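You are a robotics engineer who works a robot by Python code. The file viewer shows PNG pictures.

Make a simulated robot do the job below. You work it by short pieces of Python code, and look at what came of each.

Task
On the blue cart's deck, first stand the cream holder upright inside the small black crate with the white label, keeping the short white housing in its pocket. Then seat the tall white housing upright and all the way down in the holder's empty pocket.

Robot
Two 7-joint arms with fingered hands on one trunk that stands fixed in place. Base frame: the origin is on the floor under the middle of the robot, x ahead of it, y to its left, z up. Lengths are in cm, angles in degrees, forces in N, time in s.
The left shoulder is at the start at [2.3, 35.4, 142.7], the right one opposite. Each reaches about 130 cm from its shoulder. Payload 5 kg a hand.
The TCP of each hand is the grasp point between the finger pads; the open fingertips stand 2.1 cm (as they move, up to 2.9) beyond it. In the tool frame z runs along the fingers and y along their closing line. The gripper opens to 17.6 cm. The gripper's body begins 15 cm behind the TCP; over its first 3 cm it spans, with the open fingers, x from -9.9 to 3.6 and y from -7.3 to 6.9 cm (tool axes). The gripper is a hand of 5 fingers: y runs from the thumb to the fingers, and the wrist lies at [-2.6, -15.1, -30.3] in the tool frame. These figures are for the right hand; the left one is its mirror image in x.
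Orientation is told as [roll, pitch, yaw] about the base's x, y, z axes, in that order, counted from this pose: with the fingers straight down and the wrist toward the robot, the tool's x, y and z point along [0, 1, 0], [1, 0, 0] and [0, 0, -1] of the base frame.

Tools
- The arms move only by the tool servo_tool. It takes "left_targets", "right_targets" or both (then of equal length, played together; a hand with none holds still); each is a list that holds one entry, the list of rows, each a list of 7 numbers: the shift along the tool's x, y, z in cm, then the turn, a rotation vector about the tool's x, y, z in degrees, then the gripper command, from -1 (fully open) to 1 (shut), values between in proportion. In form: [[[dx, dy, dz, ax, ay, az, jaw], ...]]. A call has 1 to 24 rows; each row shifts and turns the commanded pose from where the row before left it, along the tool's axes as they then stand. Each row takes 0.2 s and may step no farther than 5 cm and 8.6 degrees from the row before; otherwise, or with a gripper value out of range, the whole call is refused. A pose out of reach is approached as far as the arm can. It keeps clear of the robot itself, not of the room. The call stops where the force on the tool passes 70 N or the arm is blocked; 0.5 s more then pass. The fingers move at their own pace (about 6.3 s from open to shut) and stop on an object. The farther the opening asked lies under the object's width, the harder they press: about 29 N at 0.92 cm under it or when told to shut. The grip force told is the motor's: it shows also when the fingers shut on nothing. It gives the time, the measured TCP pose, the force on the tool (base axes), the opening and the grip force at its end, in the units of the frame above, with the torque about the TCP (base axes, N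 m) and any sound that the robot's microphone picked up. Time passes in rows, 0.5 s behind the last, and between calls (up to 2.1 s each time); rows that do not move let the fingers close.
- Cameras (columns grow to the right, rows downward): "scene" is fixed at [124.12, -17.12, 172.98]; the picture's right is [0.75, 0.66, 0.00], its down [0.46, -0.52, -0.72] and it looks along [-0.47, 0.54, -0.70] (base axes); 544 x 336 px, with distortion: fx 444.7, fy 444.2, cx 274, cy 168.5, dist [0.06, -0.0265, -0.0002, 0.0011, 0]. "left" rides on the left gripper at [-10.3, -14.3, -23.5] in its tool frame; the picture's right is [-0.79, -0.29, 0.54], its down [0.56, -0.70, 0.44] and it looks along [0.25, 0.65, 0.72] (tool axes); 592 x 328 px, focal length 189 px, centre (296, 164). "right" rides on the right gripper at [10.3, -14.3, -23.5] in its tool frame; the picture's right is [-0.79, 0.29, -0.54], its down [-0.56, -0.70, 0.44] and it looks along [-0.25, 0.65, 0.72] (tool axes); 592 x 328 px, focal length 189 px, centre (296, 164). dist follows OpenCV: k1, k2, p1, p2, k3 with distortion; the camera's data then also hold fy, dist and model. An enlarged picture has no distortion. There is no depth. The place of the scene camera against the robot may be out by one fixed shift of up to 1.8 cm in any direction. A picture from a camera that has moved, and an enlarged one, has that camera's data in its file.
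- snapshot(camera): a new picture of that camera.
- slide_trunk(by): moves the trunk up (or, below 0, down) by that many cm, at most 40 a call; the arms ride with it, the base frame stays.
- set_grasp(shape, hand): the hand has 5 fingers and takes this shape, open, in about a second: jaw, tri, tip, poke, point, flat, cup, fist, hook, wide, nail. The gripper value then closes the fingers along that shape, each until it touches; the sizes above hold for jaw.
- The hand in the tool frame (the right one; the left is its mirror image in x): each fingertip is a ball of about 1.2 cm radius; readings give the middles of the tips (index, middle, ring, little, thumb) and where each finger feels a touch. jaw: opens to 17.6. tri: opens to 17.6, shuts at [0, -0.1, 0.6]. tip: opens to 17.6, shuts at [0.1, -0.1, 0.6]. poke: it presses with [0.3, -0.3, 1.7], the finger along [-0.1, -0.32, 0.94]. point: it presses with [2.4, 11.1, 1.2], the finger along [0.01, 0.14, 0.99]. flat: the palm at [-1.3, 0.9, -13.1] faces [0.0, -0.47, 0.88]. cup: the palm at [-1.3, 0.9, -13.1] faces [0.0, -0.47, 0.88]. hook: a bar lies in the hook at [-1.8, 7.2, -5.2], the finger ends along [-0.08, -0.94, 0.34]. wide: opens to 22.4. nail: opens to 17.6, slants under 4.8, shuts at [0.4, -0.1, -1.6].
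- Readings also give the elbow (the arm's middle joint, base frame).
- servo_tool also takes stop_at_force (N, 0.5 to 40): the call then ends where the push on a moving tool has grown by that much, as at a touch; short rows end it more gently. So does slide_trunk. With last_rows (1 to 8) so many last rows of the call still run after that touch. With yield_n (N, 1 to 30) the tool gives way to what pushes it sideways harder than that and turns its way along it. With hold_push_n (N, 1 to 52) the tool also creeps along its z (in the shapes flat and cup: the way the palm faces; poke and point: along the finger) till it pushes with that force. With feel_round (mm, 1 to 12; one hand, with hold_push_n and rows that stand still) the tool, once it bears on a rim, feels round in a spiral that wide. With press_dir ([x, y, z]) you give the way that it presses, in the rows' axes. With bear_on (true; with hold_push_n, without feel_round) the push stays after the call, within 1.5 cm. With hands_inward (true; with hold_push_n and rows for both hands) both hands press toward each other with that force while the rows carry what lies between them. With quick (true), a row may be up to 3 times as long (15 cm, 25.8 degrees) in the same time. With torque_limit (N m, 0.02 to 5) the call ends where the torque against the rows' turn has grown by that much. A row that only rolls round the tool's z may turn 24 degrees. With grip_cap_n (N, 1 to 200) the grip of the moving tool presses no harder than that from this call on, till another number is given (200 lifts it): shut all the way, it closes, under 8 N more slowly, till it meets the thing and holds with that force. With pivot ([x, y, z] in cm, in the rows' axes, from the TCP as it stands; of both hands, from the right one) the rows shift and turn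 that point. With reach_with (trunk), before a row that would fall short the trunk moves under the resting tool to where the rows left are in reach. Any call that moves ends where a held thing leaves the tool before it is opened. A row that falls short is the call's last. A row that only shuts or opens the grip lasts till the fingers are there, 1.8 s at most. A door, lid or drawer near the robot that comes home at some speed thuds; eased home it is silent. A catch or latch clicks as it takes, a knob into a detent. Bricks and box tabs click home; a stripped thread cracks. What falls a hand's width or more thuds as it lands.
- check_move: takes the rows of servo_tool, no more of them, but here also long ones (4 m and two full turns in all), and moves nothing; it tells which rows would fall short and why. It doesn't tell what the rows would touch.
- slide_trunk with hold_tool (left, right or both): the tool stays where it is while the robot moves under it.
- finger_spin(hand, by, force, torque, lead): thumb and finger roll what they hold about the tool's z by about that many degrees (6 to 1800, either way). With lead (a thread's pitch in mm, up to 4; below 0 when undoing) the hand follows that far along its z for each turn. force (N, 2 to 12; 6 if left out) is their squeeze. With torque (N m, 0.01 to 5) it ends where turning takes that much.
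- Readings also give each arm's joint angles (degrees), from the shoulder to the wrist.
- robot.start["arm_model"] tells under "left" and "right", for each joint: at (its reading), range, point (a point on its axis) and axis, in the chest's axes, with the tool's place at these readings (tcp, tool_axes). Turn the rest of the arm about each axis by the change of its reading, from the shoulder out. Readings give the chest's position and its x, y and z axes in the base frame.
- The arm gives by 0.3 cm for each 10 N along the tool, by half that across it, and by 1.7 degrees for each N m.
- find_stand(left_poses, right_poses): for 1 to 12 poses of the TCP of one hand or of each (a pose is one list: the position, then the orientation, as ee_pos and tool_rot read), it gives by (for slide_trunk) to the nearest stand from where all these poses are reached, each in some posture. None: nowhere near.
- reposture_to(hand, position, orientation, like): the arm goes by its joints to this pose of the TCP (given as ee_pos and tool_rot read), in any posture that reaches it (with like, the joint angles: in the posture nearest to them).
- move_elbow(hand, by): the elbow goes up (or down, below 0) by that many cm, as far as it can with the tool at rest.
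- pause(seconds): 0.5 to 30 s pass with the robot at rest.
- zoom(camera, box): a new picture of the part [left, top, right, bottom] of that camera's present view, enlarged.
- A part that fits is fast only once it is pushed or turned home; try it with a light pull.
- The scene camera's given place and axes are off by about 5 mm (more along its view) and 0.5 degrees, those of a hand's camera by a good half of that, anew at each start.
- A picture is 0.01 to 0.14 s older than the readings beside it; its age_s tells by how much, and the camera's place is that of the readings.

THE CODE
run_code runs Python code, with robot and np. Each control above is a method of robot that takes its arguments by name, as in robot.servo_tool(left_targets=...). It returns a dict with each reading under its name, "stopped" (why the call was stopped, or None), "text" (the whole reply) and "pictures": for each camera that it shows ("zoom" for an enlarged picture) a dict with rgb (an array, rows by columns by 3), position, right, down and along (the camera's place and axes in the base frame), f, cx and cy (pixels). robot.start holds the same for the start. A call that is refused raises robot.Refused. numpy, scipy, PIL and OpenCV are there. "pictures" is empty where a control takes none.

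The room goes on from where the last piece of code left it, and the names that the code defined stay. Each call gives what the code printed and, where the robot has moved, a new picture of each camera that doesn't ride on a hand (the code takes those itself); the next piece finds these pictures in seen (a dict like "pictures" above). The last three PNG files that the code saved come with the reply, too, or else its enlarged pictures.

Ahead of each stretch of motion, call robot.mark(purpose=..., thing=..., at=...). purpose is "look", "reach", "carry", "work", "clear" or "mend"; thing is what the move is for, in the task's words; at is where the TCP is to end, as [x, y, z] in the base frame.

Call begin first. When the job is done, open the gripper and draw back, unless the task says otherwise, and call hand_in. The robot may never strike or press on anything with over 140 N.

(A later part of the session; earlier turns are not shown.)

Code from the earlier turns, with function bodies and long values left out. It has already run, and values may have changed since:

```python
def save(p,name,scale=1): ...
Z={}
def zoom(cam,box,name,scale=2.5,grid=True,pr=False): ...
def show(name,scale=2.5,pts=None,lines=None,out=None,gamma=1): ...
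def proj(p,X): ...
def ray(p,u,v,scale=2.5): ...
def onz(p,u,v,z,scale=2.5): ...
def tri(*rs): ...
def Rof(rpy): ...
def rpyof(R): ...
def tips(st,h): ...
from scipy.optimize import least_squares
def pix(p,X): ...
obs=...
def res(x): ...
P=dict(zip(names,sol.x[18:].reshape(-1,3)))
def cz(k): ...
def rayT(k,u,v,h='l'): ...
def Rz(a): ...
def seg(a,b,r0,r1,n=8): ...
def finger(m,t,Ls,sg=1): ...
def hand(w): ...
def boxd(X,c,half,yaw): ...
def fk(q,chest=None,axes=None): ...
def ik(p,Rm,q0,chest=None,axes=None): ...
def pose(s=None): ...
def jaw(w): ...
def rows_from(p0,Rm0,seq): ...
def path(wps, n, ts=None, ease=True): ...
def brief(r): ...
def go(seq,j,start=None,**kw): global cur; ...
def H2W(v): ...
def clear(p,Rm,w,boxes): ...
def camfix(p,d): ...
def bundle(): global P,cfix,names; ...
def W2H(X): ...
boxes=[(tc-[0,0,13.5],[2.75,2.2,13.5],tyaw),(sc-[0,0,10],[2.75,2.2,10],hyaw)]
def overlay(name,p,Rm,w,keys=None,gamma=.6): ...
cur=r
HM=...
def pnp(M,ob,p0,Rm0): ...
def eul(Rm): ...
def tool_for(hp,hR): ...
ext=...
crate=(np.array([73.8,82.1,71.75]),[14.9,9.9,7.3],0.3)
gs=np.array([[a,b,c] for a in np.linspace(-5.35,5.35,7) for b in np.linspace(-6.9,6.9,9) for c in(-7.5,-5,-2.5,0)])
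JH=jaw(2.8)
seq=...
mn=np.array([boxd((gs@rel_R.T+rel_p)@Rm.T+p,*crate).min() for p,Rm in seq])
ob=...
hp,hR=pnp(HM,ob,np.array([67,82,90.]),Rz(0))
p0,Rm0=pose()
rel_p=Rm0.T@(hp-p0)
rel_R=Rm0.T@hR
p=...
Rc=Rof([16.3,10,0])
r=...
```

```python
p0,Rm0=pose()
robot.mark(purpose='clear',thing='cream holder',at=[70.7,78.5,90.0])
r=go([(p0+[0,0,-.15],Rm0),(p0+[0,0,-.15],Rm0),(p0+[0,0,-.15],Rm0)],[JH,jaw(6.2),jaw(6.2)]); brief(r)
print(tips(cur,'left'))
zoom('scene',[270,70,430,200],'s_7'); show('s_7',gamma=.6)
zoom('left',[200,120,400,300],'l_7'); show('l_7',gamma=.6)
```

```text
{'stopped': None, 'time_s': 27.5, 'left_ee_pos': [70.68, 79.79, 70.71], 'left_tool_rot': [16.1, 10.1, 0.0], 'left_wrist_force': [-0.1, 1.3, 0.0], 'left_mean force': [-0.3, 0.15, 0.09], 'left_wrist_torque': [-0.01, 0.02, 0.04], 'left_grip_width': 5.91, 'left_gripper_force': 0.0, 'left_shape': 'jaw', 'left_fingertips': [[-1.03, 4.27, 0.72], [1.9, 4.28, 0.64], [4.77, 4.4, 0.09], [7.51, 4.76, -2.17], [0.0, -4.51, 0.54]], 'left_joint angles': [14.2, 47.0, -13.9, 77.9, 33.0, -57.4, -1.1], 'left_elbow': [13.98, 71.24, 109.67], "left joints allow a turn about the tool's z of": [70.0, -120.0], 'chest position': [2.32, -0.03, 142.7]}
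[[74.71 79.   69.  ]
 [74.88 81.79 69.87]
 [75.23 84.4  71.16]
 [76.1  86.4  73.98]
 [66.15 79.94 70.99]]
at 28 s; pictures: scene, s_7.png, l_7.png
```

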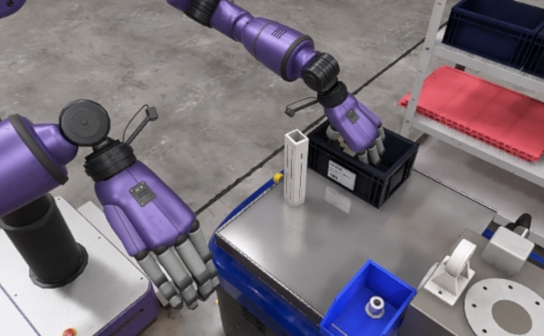

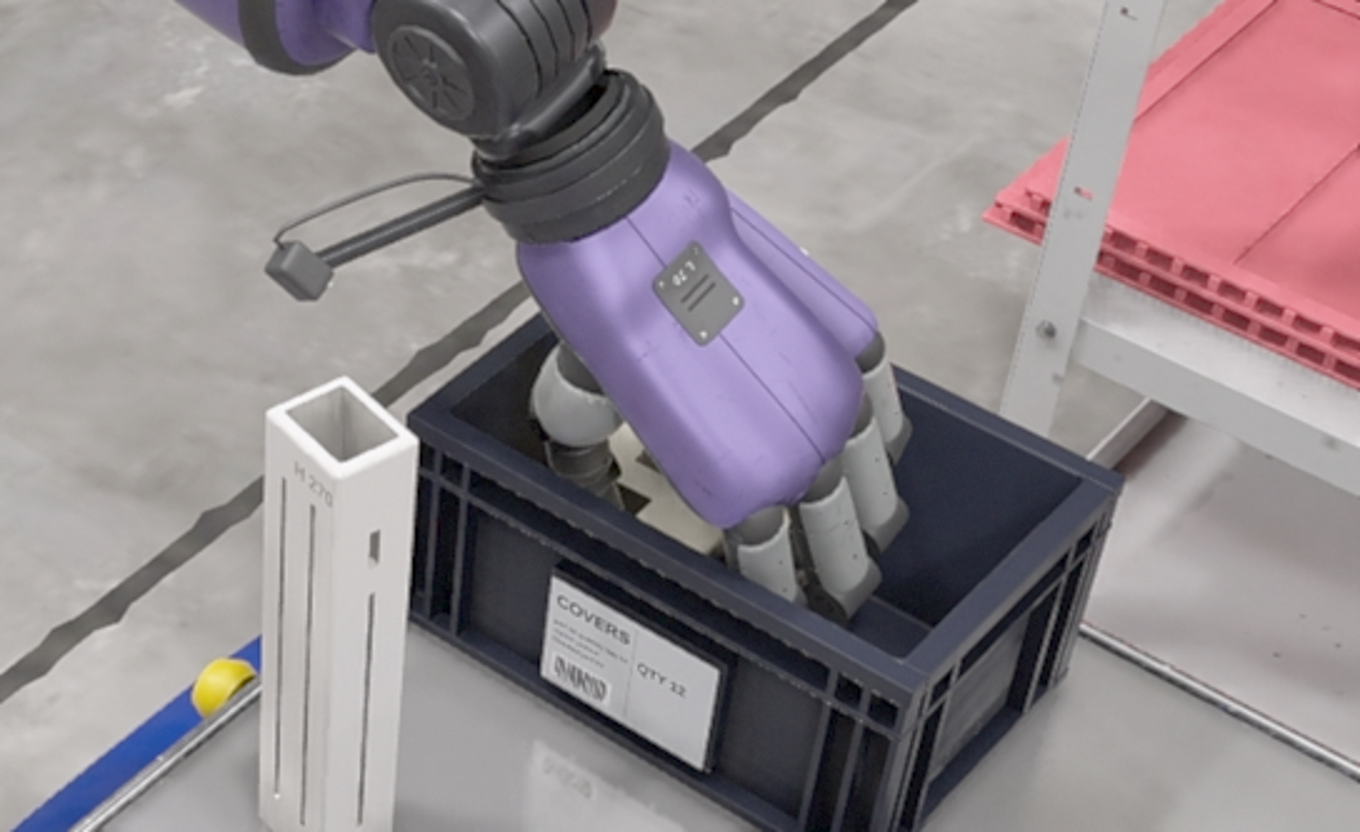

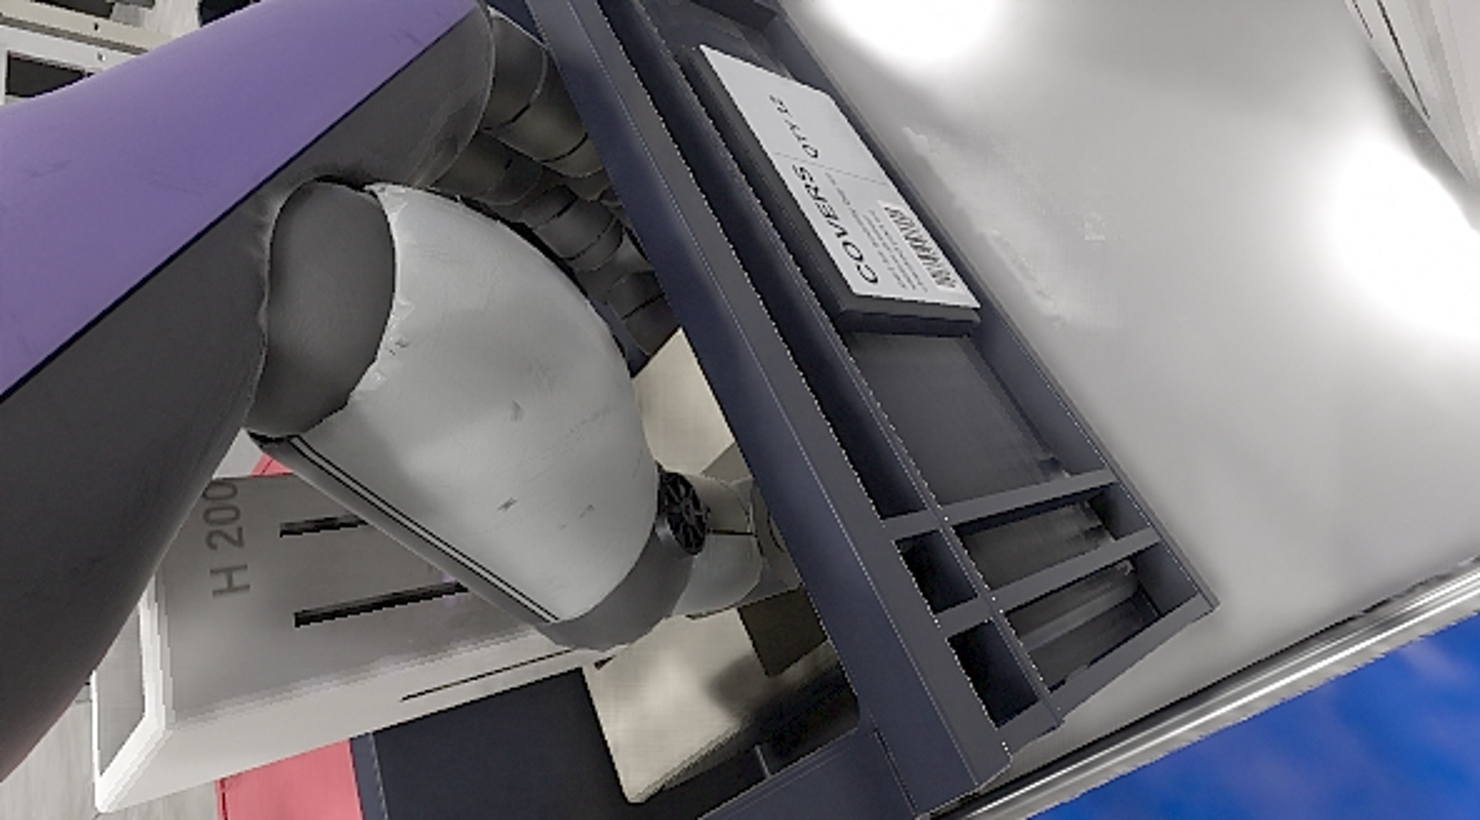

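```python
from scipy.ndimage import map_coordinates, gaussian_filter
def edgepts(k,a,b,w=10,n=25,sign=0,lo_=.12,hi_=.88):
    G=gaussian_filter(Z[k]['rgb'].astype(float).mean(2),.7); a=np.array(a,float);b=np.array(b,float)
    t=(b-a)/np.linalg.norm(b-a); nn=np.array([-t[1],t[0]]); s=np.arange(-w,w+.01,.25); out=[]
    for f in np.linspace(lo_,hi_,n):
        c=a+(b-a)*f; q=(c+s[:,None]*nn)/2.5-.5
        v=np.gradient(map_coordinates(G,[q[:,1],q[:,0]],order=3,mode='nearest')); v=np.abs(v) if sign==0 else sign*v
        out.append(c+s[v.argmax()]*nn)
    return np.array(out)
c5=cz('l_5t')
for nm,cs,z in(('inner',[(992,380),(757,133),(492,298),(663,534)],91.51),('outer',[(1092,390),(782,76),(433,302),(645,600)],91.35)):
    E=[np.array([onz(c5,u,v,z)[:2] for u,v in edgepts('l_5t',cs[i],cs[(i+1)%4],w=8)]) for i in range(4)]
    def f(x):
        Rm=Rz(x[2])[:2,:2]; Q=[(e-x[:2])@Rm for e in E]
        return np.r_[Q[0][:,1]+x[4]/2,Q[1][:,0]-x[3]/2,Q[2][:,1]-x[4]/2,Q[3][:,0]+x[3]/2]
    s=least_squares(f,[66,58,-14,5,4],loss='soft_l1',f_scale=.03); print(nm,s.x,np.std(s.fun))
    if nm=='inner': tc=np.r_[s.x[:2],91.51]; tyaw=s.x[2]
boxes[0]=(tc-[0,0,13.5],[2.75,2.22,13.5],tyaw)
Rt=Rof([0,0,tyaw]); gt=tc+[0,0,-3.2]-Rt@[.45,0,0]; print(gt)
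p0,Rm0=pose()
hc2=np.array([67.5,82.7,72.45]); 
b2=[boxes[0],(hc2+[1.35,3.4,3.8],[2.75,2.22,10],0),(np.array([73.8,72.85,71.75]),[14.9,.75,7.3],0),(np.array([59.75,82,71.75]),[.75,10,7.3],0)]
seq=path([(p0,Rm0),(p0+[0,-.15,6],Rm0),([70.3,78,87],Rof([13,8,-1])),([68.3,69,95.3],Rof([6,4,-8])),(gt+[.3,1.2,5.5],Rof([0.5,0.3,tyaw])),(gt,Rt)],24)
ws=[6.2 if p[2]<77 and i<8 else 9.0 for i,(p,_) in enumerate(seq)]
w=6.0
for (p,Rm),wt in zip(seq,ws):
    w=min(wt,w+.5); print(p,rpyof(Rm),w,clear(p,Rm,w,b2))
rows=rows_from(p0,Rm0,[(a,b,jaw(w)) for (a,b),w in zip(seq,ws)]); print(robot.check_move(left_targets=[rows])['text'])
```

```text
inner [ 65.99  57.99 -14.08   4.27   3.28] 0.0031086197536208874
outer [ 66.    57.99 -14.08   5.42   4.41] 0.0037793126335121567
[65.88 57.56 88.31]
[70.68 79.79 71.52] [16.1 10.1 -0. ] 6.2 [3.2, 1.4, 0.8, 3.0]
[70.68 79.77 72.61] [16.1 10.1 -0. ] 6.2 [3.7, 2.2, 1.1, 3.1]
[70.68 79.74 73.95] [16.1 10.1 -0. ] 6.2 [4.5, 2.4, 1.4, 3.2]
[70.68 79.69 75.51] [16.1 10.1 -0. ] 6.2 [5.7, 2.4, 1.8, 3.3]
[70.68 79.61 77.28] [15.93  9.99 -0.06] 6.7 [7.2, 2.7, 2.4, 3.4]
[70.65 79.46 79.28] [15.35  9.6  -0.25] 7.2 [9.1, 2.9, 2.9, 3.9]
[70.59 79.19 81.48] [14.72  9.18 -0.46] 7.7 [11.3, 3.1, 3.5, 4.4]
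[70.49 78.81 83.75] [14.06  8.73 -0.67] 8.2 [12.4, 3.3, 4.0, 5.5]
[70.37 78.31 85.94] [13.37  8.26 -0.89] 8.7 [12.9, 3.5, 5.2, 7.1]
[70.21 77.62 87.96] [12.33  7.67 -1.67] 9.0 [13.4, 4.1, 6.7, 8.7]
[69.92 76.32 90.15] [10.91  6.93 -3.09] 9.0 [13.3, 5.6, 8.5, 10.6]
[69.51 74.49 92.3 ] [ 9.5   6.14 -4.5 ] 9.0 [12.5, 7.8, 10.6, 12.5]
[69.04 72.37 94.07] [ 8.11  5.33 -5.89] 9.0 [11.2, 10.3, 12.6, 14.0]
[68.56 70.18 95.12] [ 6.75  4.49 -7.25] 9.0 [9.3, 12.4, 14.0, 14.9]
[68.1  68.06 95.28] [ 5.45  3.67 -8.61] 9.0 [7.3, 14.1, 14.4, 15.2]
[67.57 65.49 95.14] [ 4.21  2.89 -9.97] 9.0 [4.9, 16.1, 15.1, 15.6]
[67.04 62.86 94.86] [  3.04   2.12 -11.26] 9.0 [3.0, 17.9, 15.6, 16.2]
[66.59 60.65 94.49] [  1.96   1.36 -12.46] 9.0 [2.4, 19.5, 16.2, 16.8]
[66.28 59.17 94.05] [  0.97   0.65 -13.56] 9.0 [2.3, 20.5, 16.6, 17.2]
[66.12 58.49 93.45] [  0.43   0.26 -14.08] 9.0 [2.0, 20.9, 16.6, 17.1]
[66.   58.03 92.19] [  0.29   0.17 -14.08] 9.0 [1.8, 20.7, 15.8, 16.5]
[65.93 57.73 90.69] [  0.17   0.1  -14.08] 9.0 [1.7, 20.4, 14.9, 15.7]
[65.89 57.59 89.34] [  0.07   0.04 -14.08] 9.0 [1.7, 20.2, 14.1, 15.0]
[65.88 57.56 88.31] [  0.     0.   -14.08] 9.0 [1.7, 19.9, 13.4, 14.4]
every row is in reach
left fingertips at the last pose, as now bent (base frame): [[70.0, 55.6, 87.6], [70.7, 58.4, 87.6], [71.5, 61.2, 88.2], [72.4, 63.7, 90.5], [61.7, 58.6, 87.8]]
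at 28 s; pictures: scene
```

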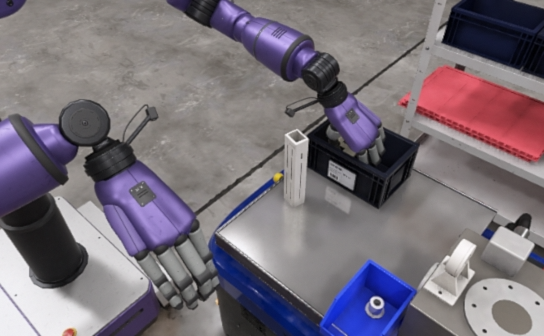

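```python
robot.mark(purpose='reach',thing='tall white housing',at=[float(v) for v in gt])
r=go(seq,[jaw(w) for w in ws]); brief(r)
print([Rz(tyaw).T@(t-tc) for t in tips(cur,'left')])
zoom('scene',[305,95,405,185],'s_8'); show('s_8',gamma=.7)
p=robot.snapshot(camera='left')['pictures']['left']; Z['l_8w']=p; show('l_8w',gamma=.7)
zoom('left',[250,140,400,270],'l_8'); show('l_8',gamma=.8)
```

```text
{'stopped': None, 'time_s': 32.8, 'left_ee_pos': [66.03, 57.55, 88.42], 'left_tool_rot': [-0.1, 0.2, -14.1], 'left_wrist_force': [0.2, -0.6, -0.2], 'left_wrist_torque': [0.0, 0.0, -0.04], 'left_grip_width': 8.83, 'left_gripper_force': 0.1, 'left_shape': 'jaw', 'left_fingertips': [[-1.0, 5.65, 0.75], [1.81, 5.67, 0.69], [4.75, 5.8, 0.11], [7.54, 6.25, -2.12], [0.02, -5.92, 0.5]], 'left_joint angles': [1.0, 51.3, -0.8, 110.9, 50.9, -65.1, 3.3], 'left_elbow': [6.19, 74.38, 111.62], "left joints allow a turn about the tool's z of": [180.0, -240.0], 'chest position': [2.33, -0.03, 142.7]}
[array([ 5.79, -1.43, -3.86]), array([ 5.81,  1.38, -3.8 ]), array([ 5.95,  4.33, -3.23]), array([ 6.4 ,  7.12, -1.  ]), array([-5.78, -0.4 , -3.57])]
at 33 s; pictures: scene, s_8.png, l_8w.png, l_8.png
```

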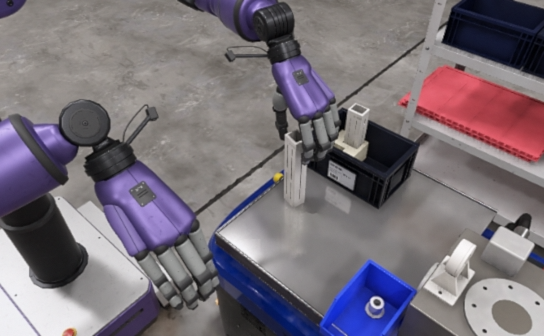

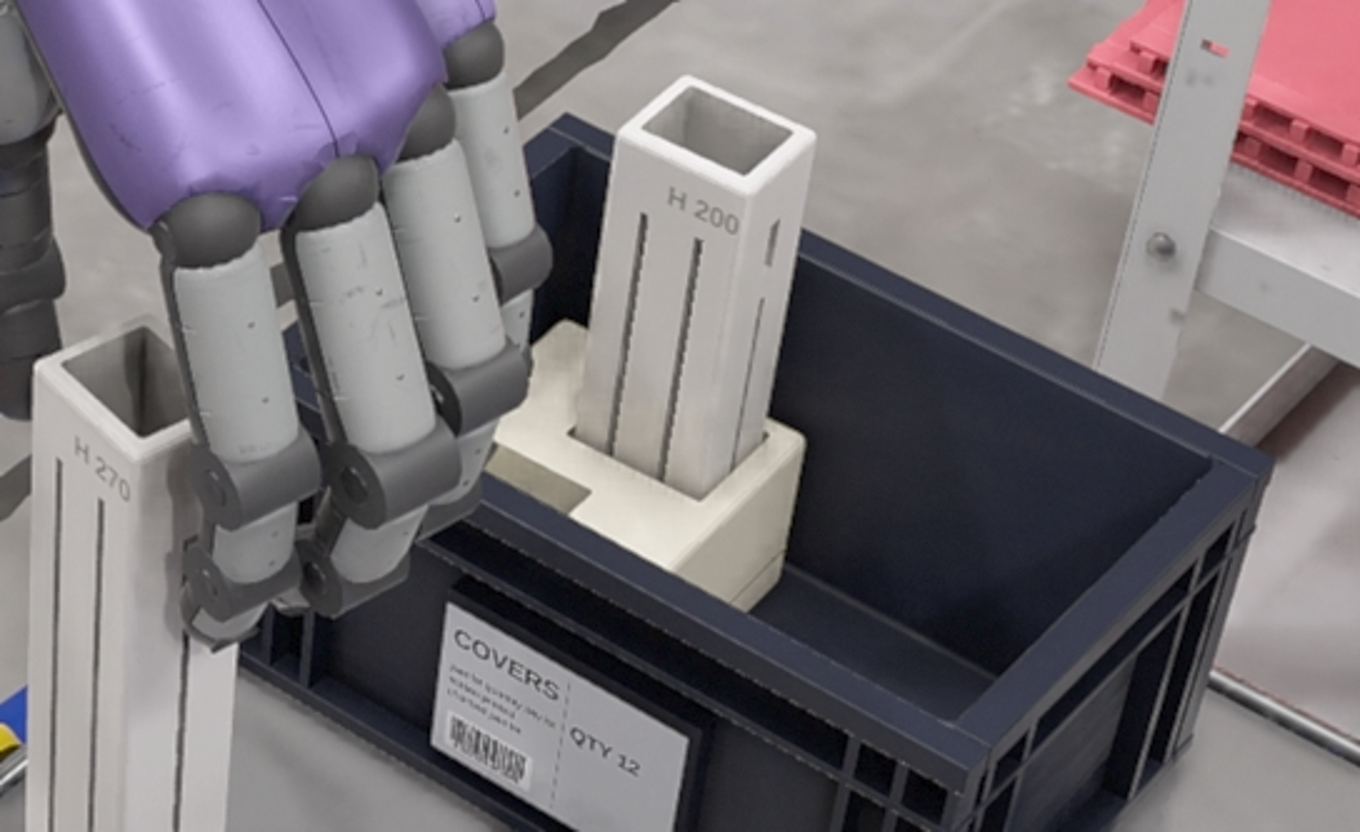

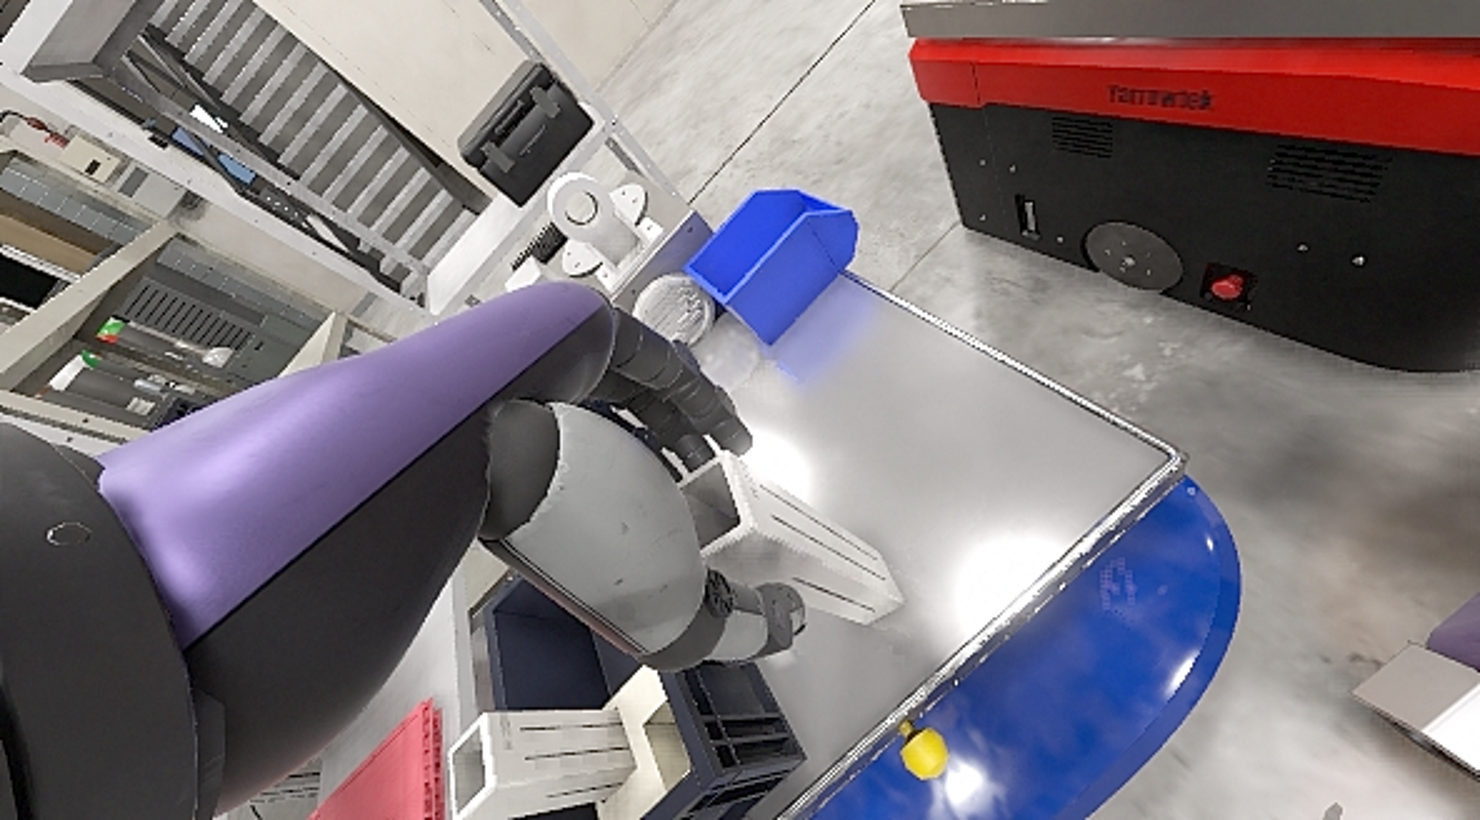

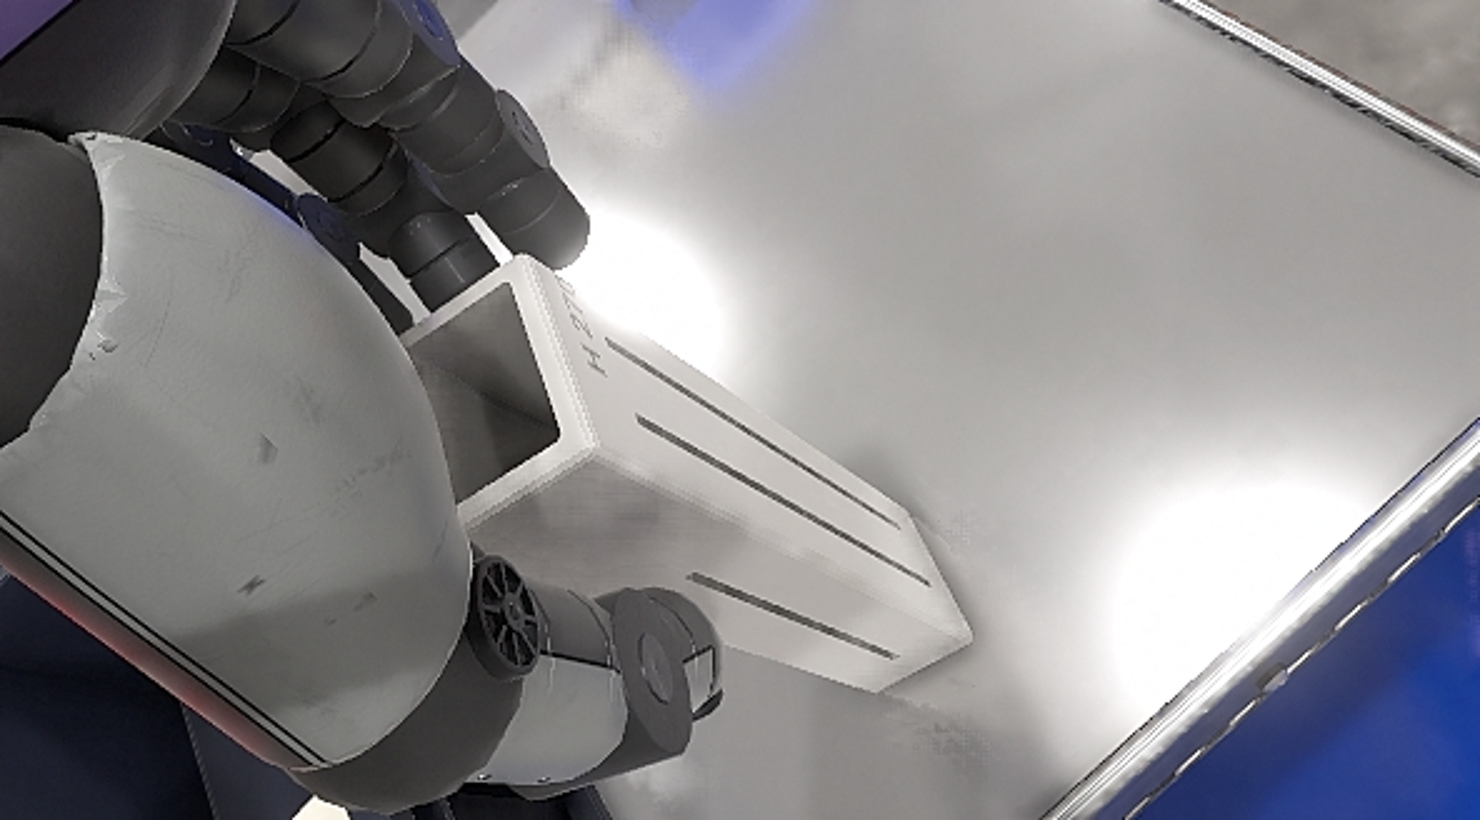

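```python
st8=dict(cur)
zoom('left',[175,255,295,328],'l_8h')
zoom('left',[270,175,375,255],'l_8t')
print([Rz(tyaw).T@(onz(cz('l_8'),u,v,91.51)-tc) for u,v in[(563,441),(511,276)]])
JT=jaw(4.3)
r=robot.servo_tool(left_targets=[[[0,0,0,0,0,0,JT]]*3]); cur=r; brief(r)
st9=dict(cur)
zoom('left',[270,175,375,255],'l_9t')
```

```text
[array([-2.18, -1.56,  0.  ]), array([ 2.21, -1.65,  0.  ])]
{'stopped': None, 'time_s': 34.7, 'left_ee_pos': [66.04, 57.56, 88.45], 'left_tool_rot': [0.0, 0.1, -14.0], 'left_wrist_force': [-0.2, -0.3, -0.8], 'left_mean force': [-0.15, -0.05, 0.24], 'left_wrist_torque': [-0.05, -0.1, 0.01], 'left_grip_width': 4.76, 'left_gripper_force': 18.0, 'left_shape': 'jaw', 'left_fingertips': [[-1.03, 3.54, 0.66], [1.87, 3.59, 0.69], [4.82, 3.01, 0.11], [7.48, 3.41, -2.17], [0.02, -3.98, 0.44]], 'left_touch': [[-1.09, 2.66, 0.69], [2.05, 2.6, 0.74], None, None, [0.0, -2.93, 0.52]], 'left_joint angles': [1.0, 51.3, -0.8, 111.0, 50.8, -65.0, 3.4], 'left_elbow': [6.23, 74.31, 111.43], "left joints allow a turn about the tool's z of": [180.0, -240.0], 'chest position': [2.32, -0.03, 142.7]}
at 35 s; pictures: scene, l_8h.png, l_8t.png, l_9t.png
```

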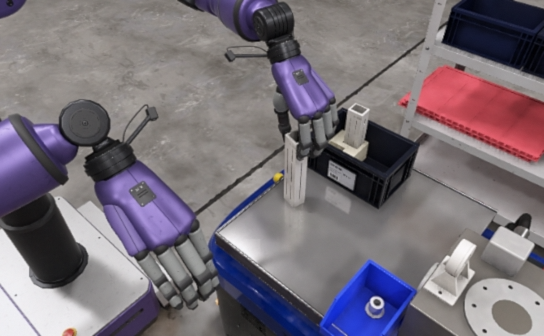

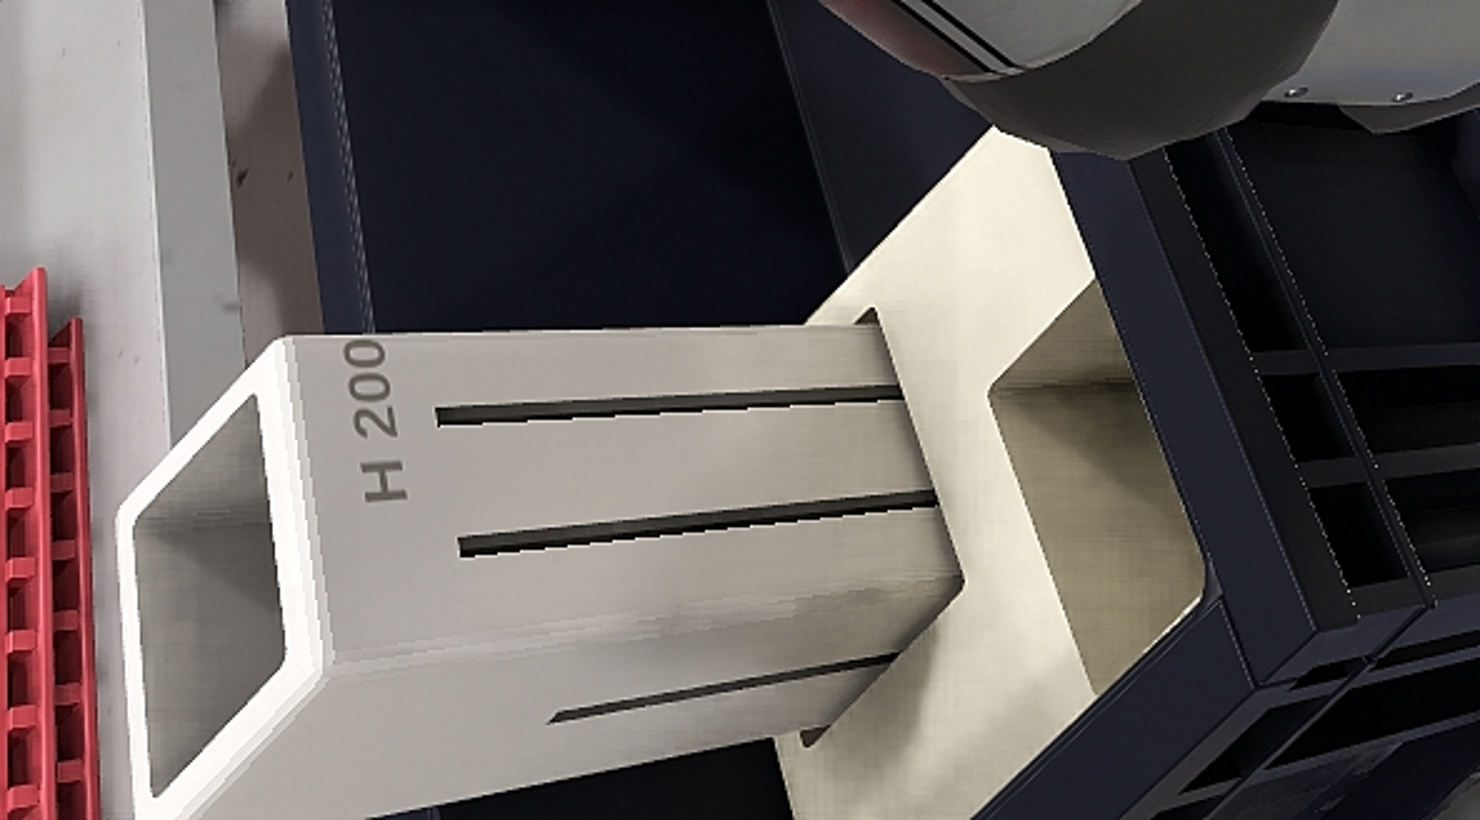

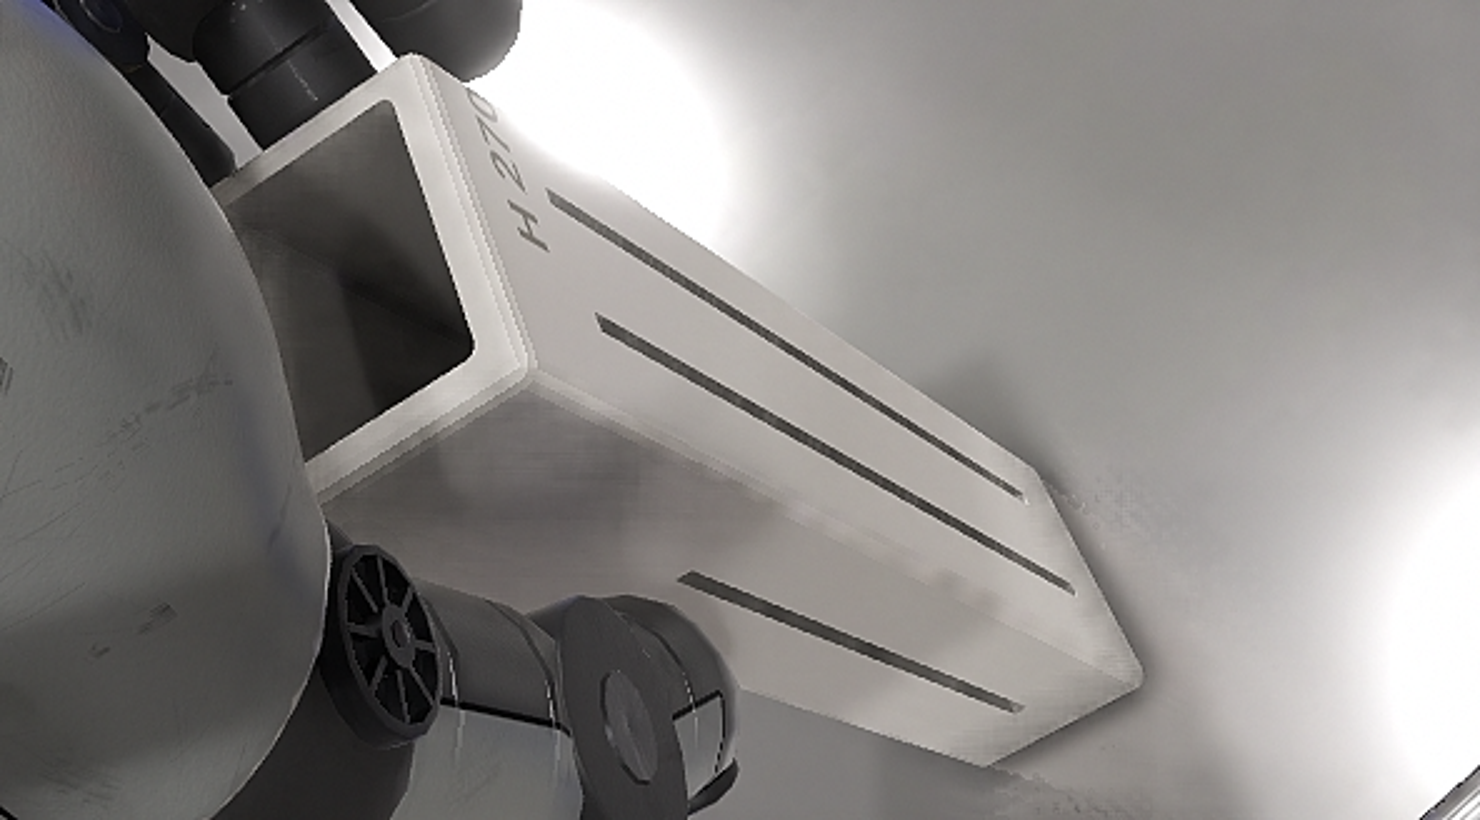

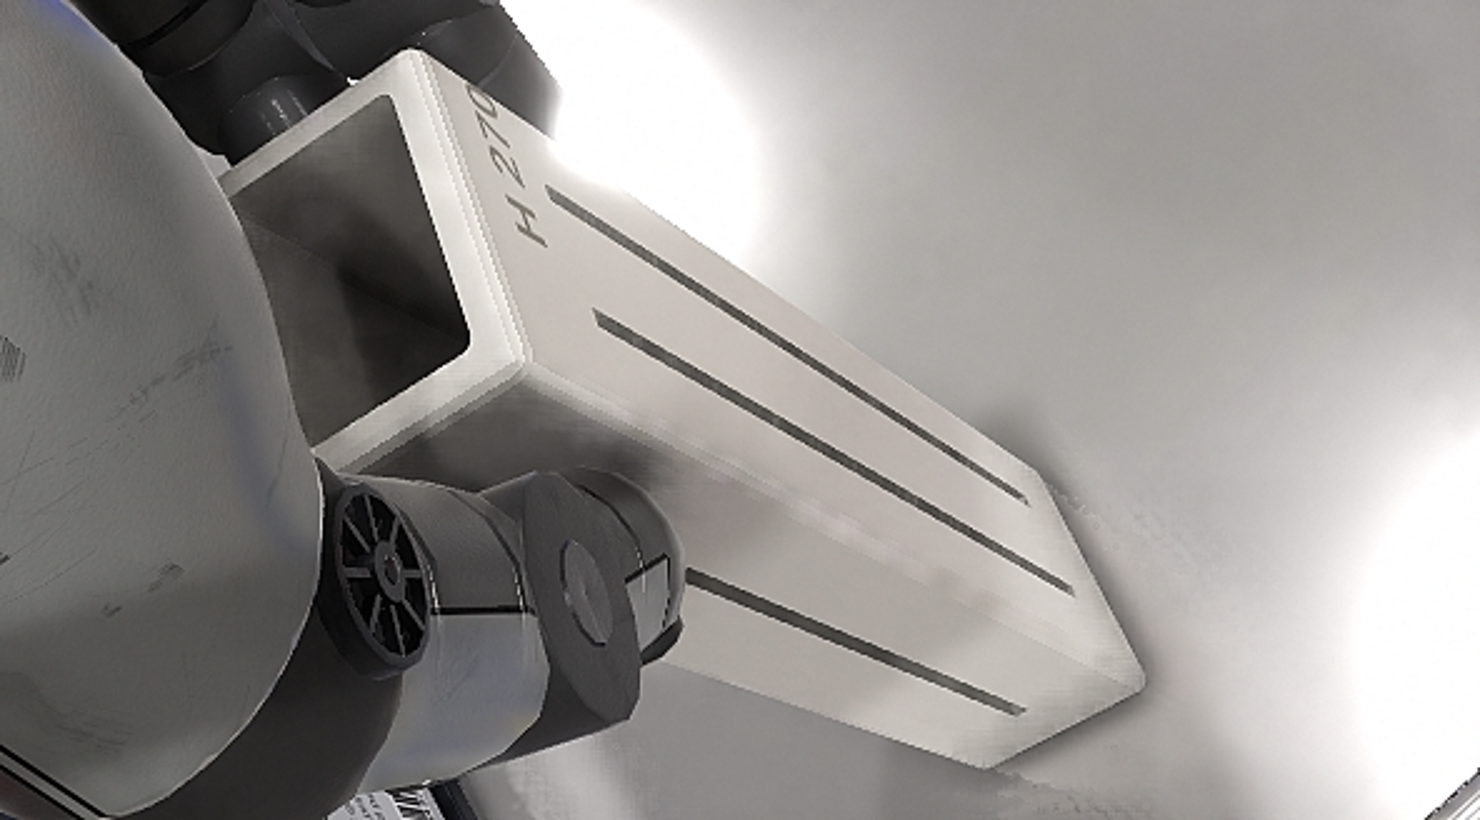

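```python
ob_h=[('l_8h',n,u,v) for n,u,v in [('Q2',875,304),('Q1',967,584),('Q4',805,751),('P3',987,391)]]+[('s_8',n,u,v) for n,u,v in [('Q1',565,433),('Q2',699,502),('Q3',770,436),('P3',594,490)]]
def fit_h(ob,z=None):
    def f(x): return np.concatenate([pix(cz(k),np.r_[x[:2],z or x[2]]+Rz(x[3])@np.array(HM[n]))-(u,v) for k,n,u,v in ob])
    s=least_squares(f,[67.5,82.7,72.45,0]); print(s.x,'rms',np.sqrt(np.mean(s.fun**2))); return s.x
xh=fit_h(ob_h); fit_h(ob_h[:4],72.5); fit_h(ob_h[4:],72.5)
pk=xh[:3]+Rz(xh[3])@[-1.895,-3.415,0]; print('pocket',pk)
def onface(k,u,v,ax,val):
    o,d=ray(cz(k),u,v); o=Rz(tyaw).T@(o-tc); d=Rz(tyaw).T@d; return o+d*(val-o[ax])/d[ax]
TM={'u1':onface('l_8t',477,352,2,0),'u2':onface('l_8t',390,94,2,0),'g1t':onface('l_8t',550,195,1,-2.21),'g2t':onface('l_8t',599,320,1,-2.21),'g1b':onface('l_8t',1025,498,1,-2.21),'g2b':onface('l_8t',1073,591,1,-2.21),'g3b':onface('l_8t',1019,709,0,-2.71)}
print(TM)
p0,Rm0=pose(); trel_p=Rm0.T@(tc-p0); trel_R=Rm0.T@Rz(tyaw)
def tool_for_t(bottom,yaw):
    Rm=Rz(yaw)@trel_R.T; return np.array(bottom)+[0,0,27]-Rm@trel_p,Rm
tb=tc-[0,0,27]
wps=[(p0,Rm0),tool_for_t(tb+[0,.6,10],tyaw+1.5),tool_for_t([65.9,66,81.8],-7),tool_for_t([pk[0],pk[1]-2.2,81.8],xh[3]),tool_for_t([pk[0],pk[1]-.2,79],xh[3]),tool_for_t(pk+[0,0,2.5],xh[3])]
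seq=path(wps,22)
gt_=np.array([[a,b,c] for a in(-2.75,0,2.75) for b in np.linspace(-2.2,2.2,5) for c in np.linspace(-27,0,19)])
mn=np.array([[boxd((gt_@trel_R.T+trel_p)@Rm.T+p,*b).min() for b in b2[1:]] for p,Rm in seq]); print(mn.T)
rows=rows_from(p0,Rm0,[(a,b,JT) for a,b in seq]); t=robot.check_move(left_targets=[rows])['text']; print(t)
if mn.min()>1.3 and 'every row' in t and abs(xh[2]-72.5)<.4:
    robot.mark(purpose='carry',thing='tall white housing',at=[float(v) for v in tool_for_t(pk-[0,0,6.2],xh[3])[0]])
    r=go(seq,JT); brief(r)
    zoom('left',[270,175,375,265],'l_10t')
    zoom('left',[315,205,385,275],'l_10b')
    zoom('scene',[300,80,400,170],'s_10')
```

```text
[67.38 82.71 72.44  1.38] rms 2.218381080454227
[67.39 82.7  71.7   1.67] rms 1.5999622561149747
[67.44 82.52 72.45  1.04] rms 0.9780079558555732
pocket [65.57 79.25 72.44]
{'u1': array([-2.11, -1.57, -0.  ]), 'u2': array([ 2.18, -1.58,  0.  ]), 'g1t': array([ 1.13, -2.21, -2.83]), 'g2t': array([-1.07, -2.21, -2.83]), 'g1b': array([  1.11,  -2.21, -23.85]), 'g2b': array([ -1.15,  -2.21, -23.78]), 'g3b': array([ -2.71,   0.08, -23.93])}
[[23.19 23.18 23.14 23.08 22.97 22.82 22.61 21.83 20.34 18.39 16.34 14.38
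  11.98  9.47  7.16  5.23  3.77  2.71  2.48  2.4   2.37  2.36]
 [11.3  11.29 11.25 11.19 11.08 10.92 10.71  9.92  8.41  6.64  5.09  3.61
   2.75  2.75  2.75  2.81  3.05  3.09  3.27  3.35  3.38  3.39]
 [11.69 11.68 11.64 11.57 11.47 11.31 11.1  10.33  8.88  7.22  5.82  4.56
   3.86  3.69  3.62  3.59  3.24  2.34  2.27  2.27  2.27  2.27]]
every row is in reach
left fingertips at the last pose, as now bent (base frame): [[69.2, 77.9, 98.0], [69.2, 80.9, 98.0], [68.5, 83.8, 98.6], [68.8, 86.5, 100.8], [61.6, 78.8, 98.2]]
{'stopped': None, 'time_s': 39.6, 'left_ee_pos': [65.75, 78.93, 98.62], 'left_tool_rot': [0.0, 0.0, 1.5], 'left_wrist_force': [-1.4, 0.7, -1.2], 'left_wrist_torque': [0.01, 0.01, 0.01], 'left_grip_width': 4.84, 'left_gripper_force': 17.3, 'left_shape': 'jaw', 'left_fingertips': [[-1.02, 3.59, 0.71], [2.04, 3.61, 0.69], [4.82, 3.01, 0.11], [7.48, 3.41, -2.17], [0.02, -3.98, 0.44]], 'left_touch': [[-1.04, 2.62, 0.68], [2.02, 2.63, 0.66], None, None, [-0.04, -2.92, 0.56]], 'left_joint angles': [-2.7, 58.3, 18.0, 101.6, 58.7, -70.2, 2.3], 'left_elbow': [4.39, 78.51, 117.38], "left joints allow a turn about the tool's z of": [170.0, -80.0], 'chest position': [2.32, -0.02, 142.68]}
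at 40 s; pictures: scene, l_10t.png, l_10b.png, s_10.png
```

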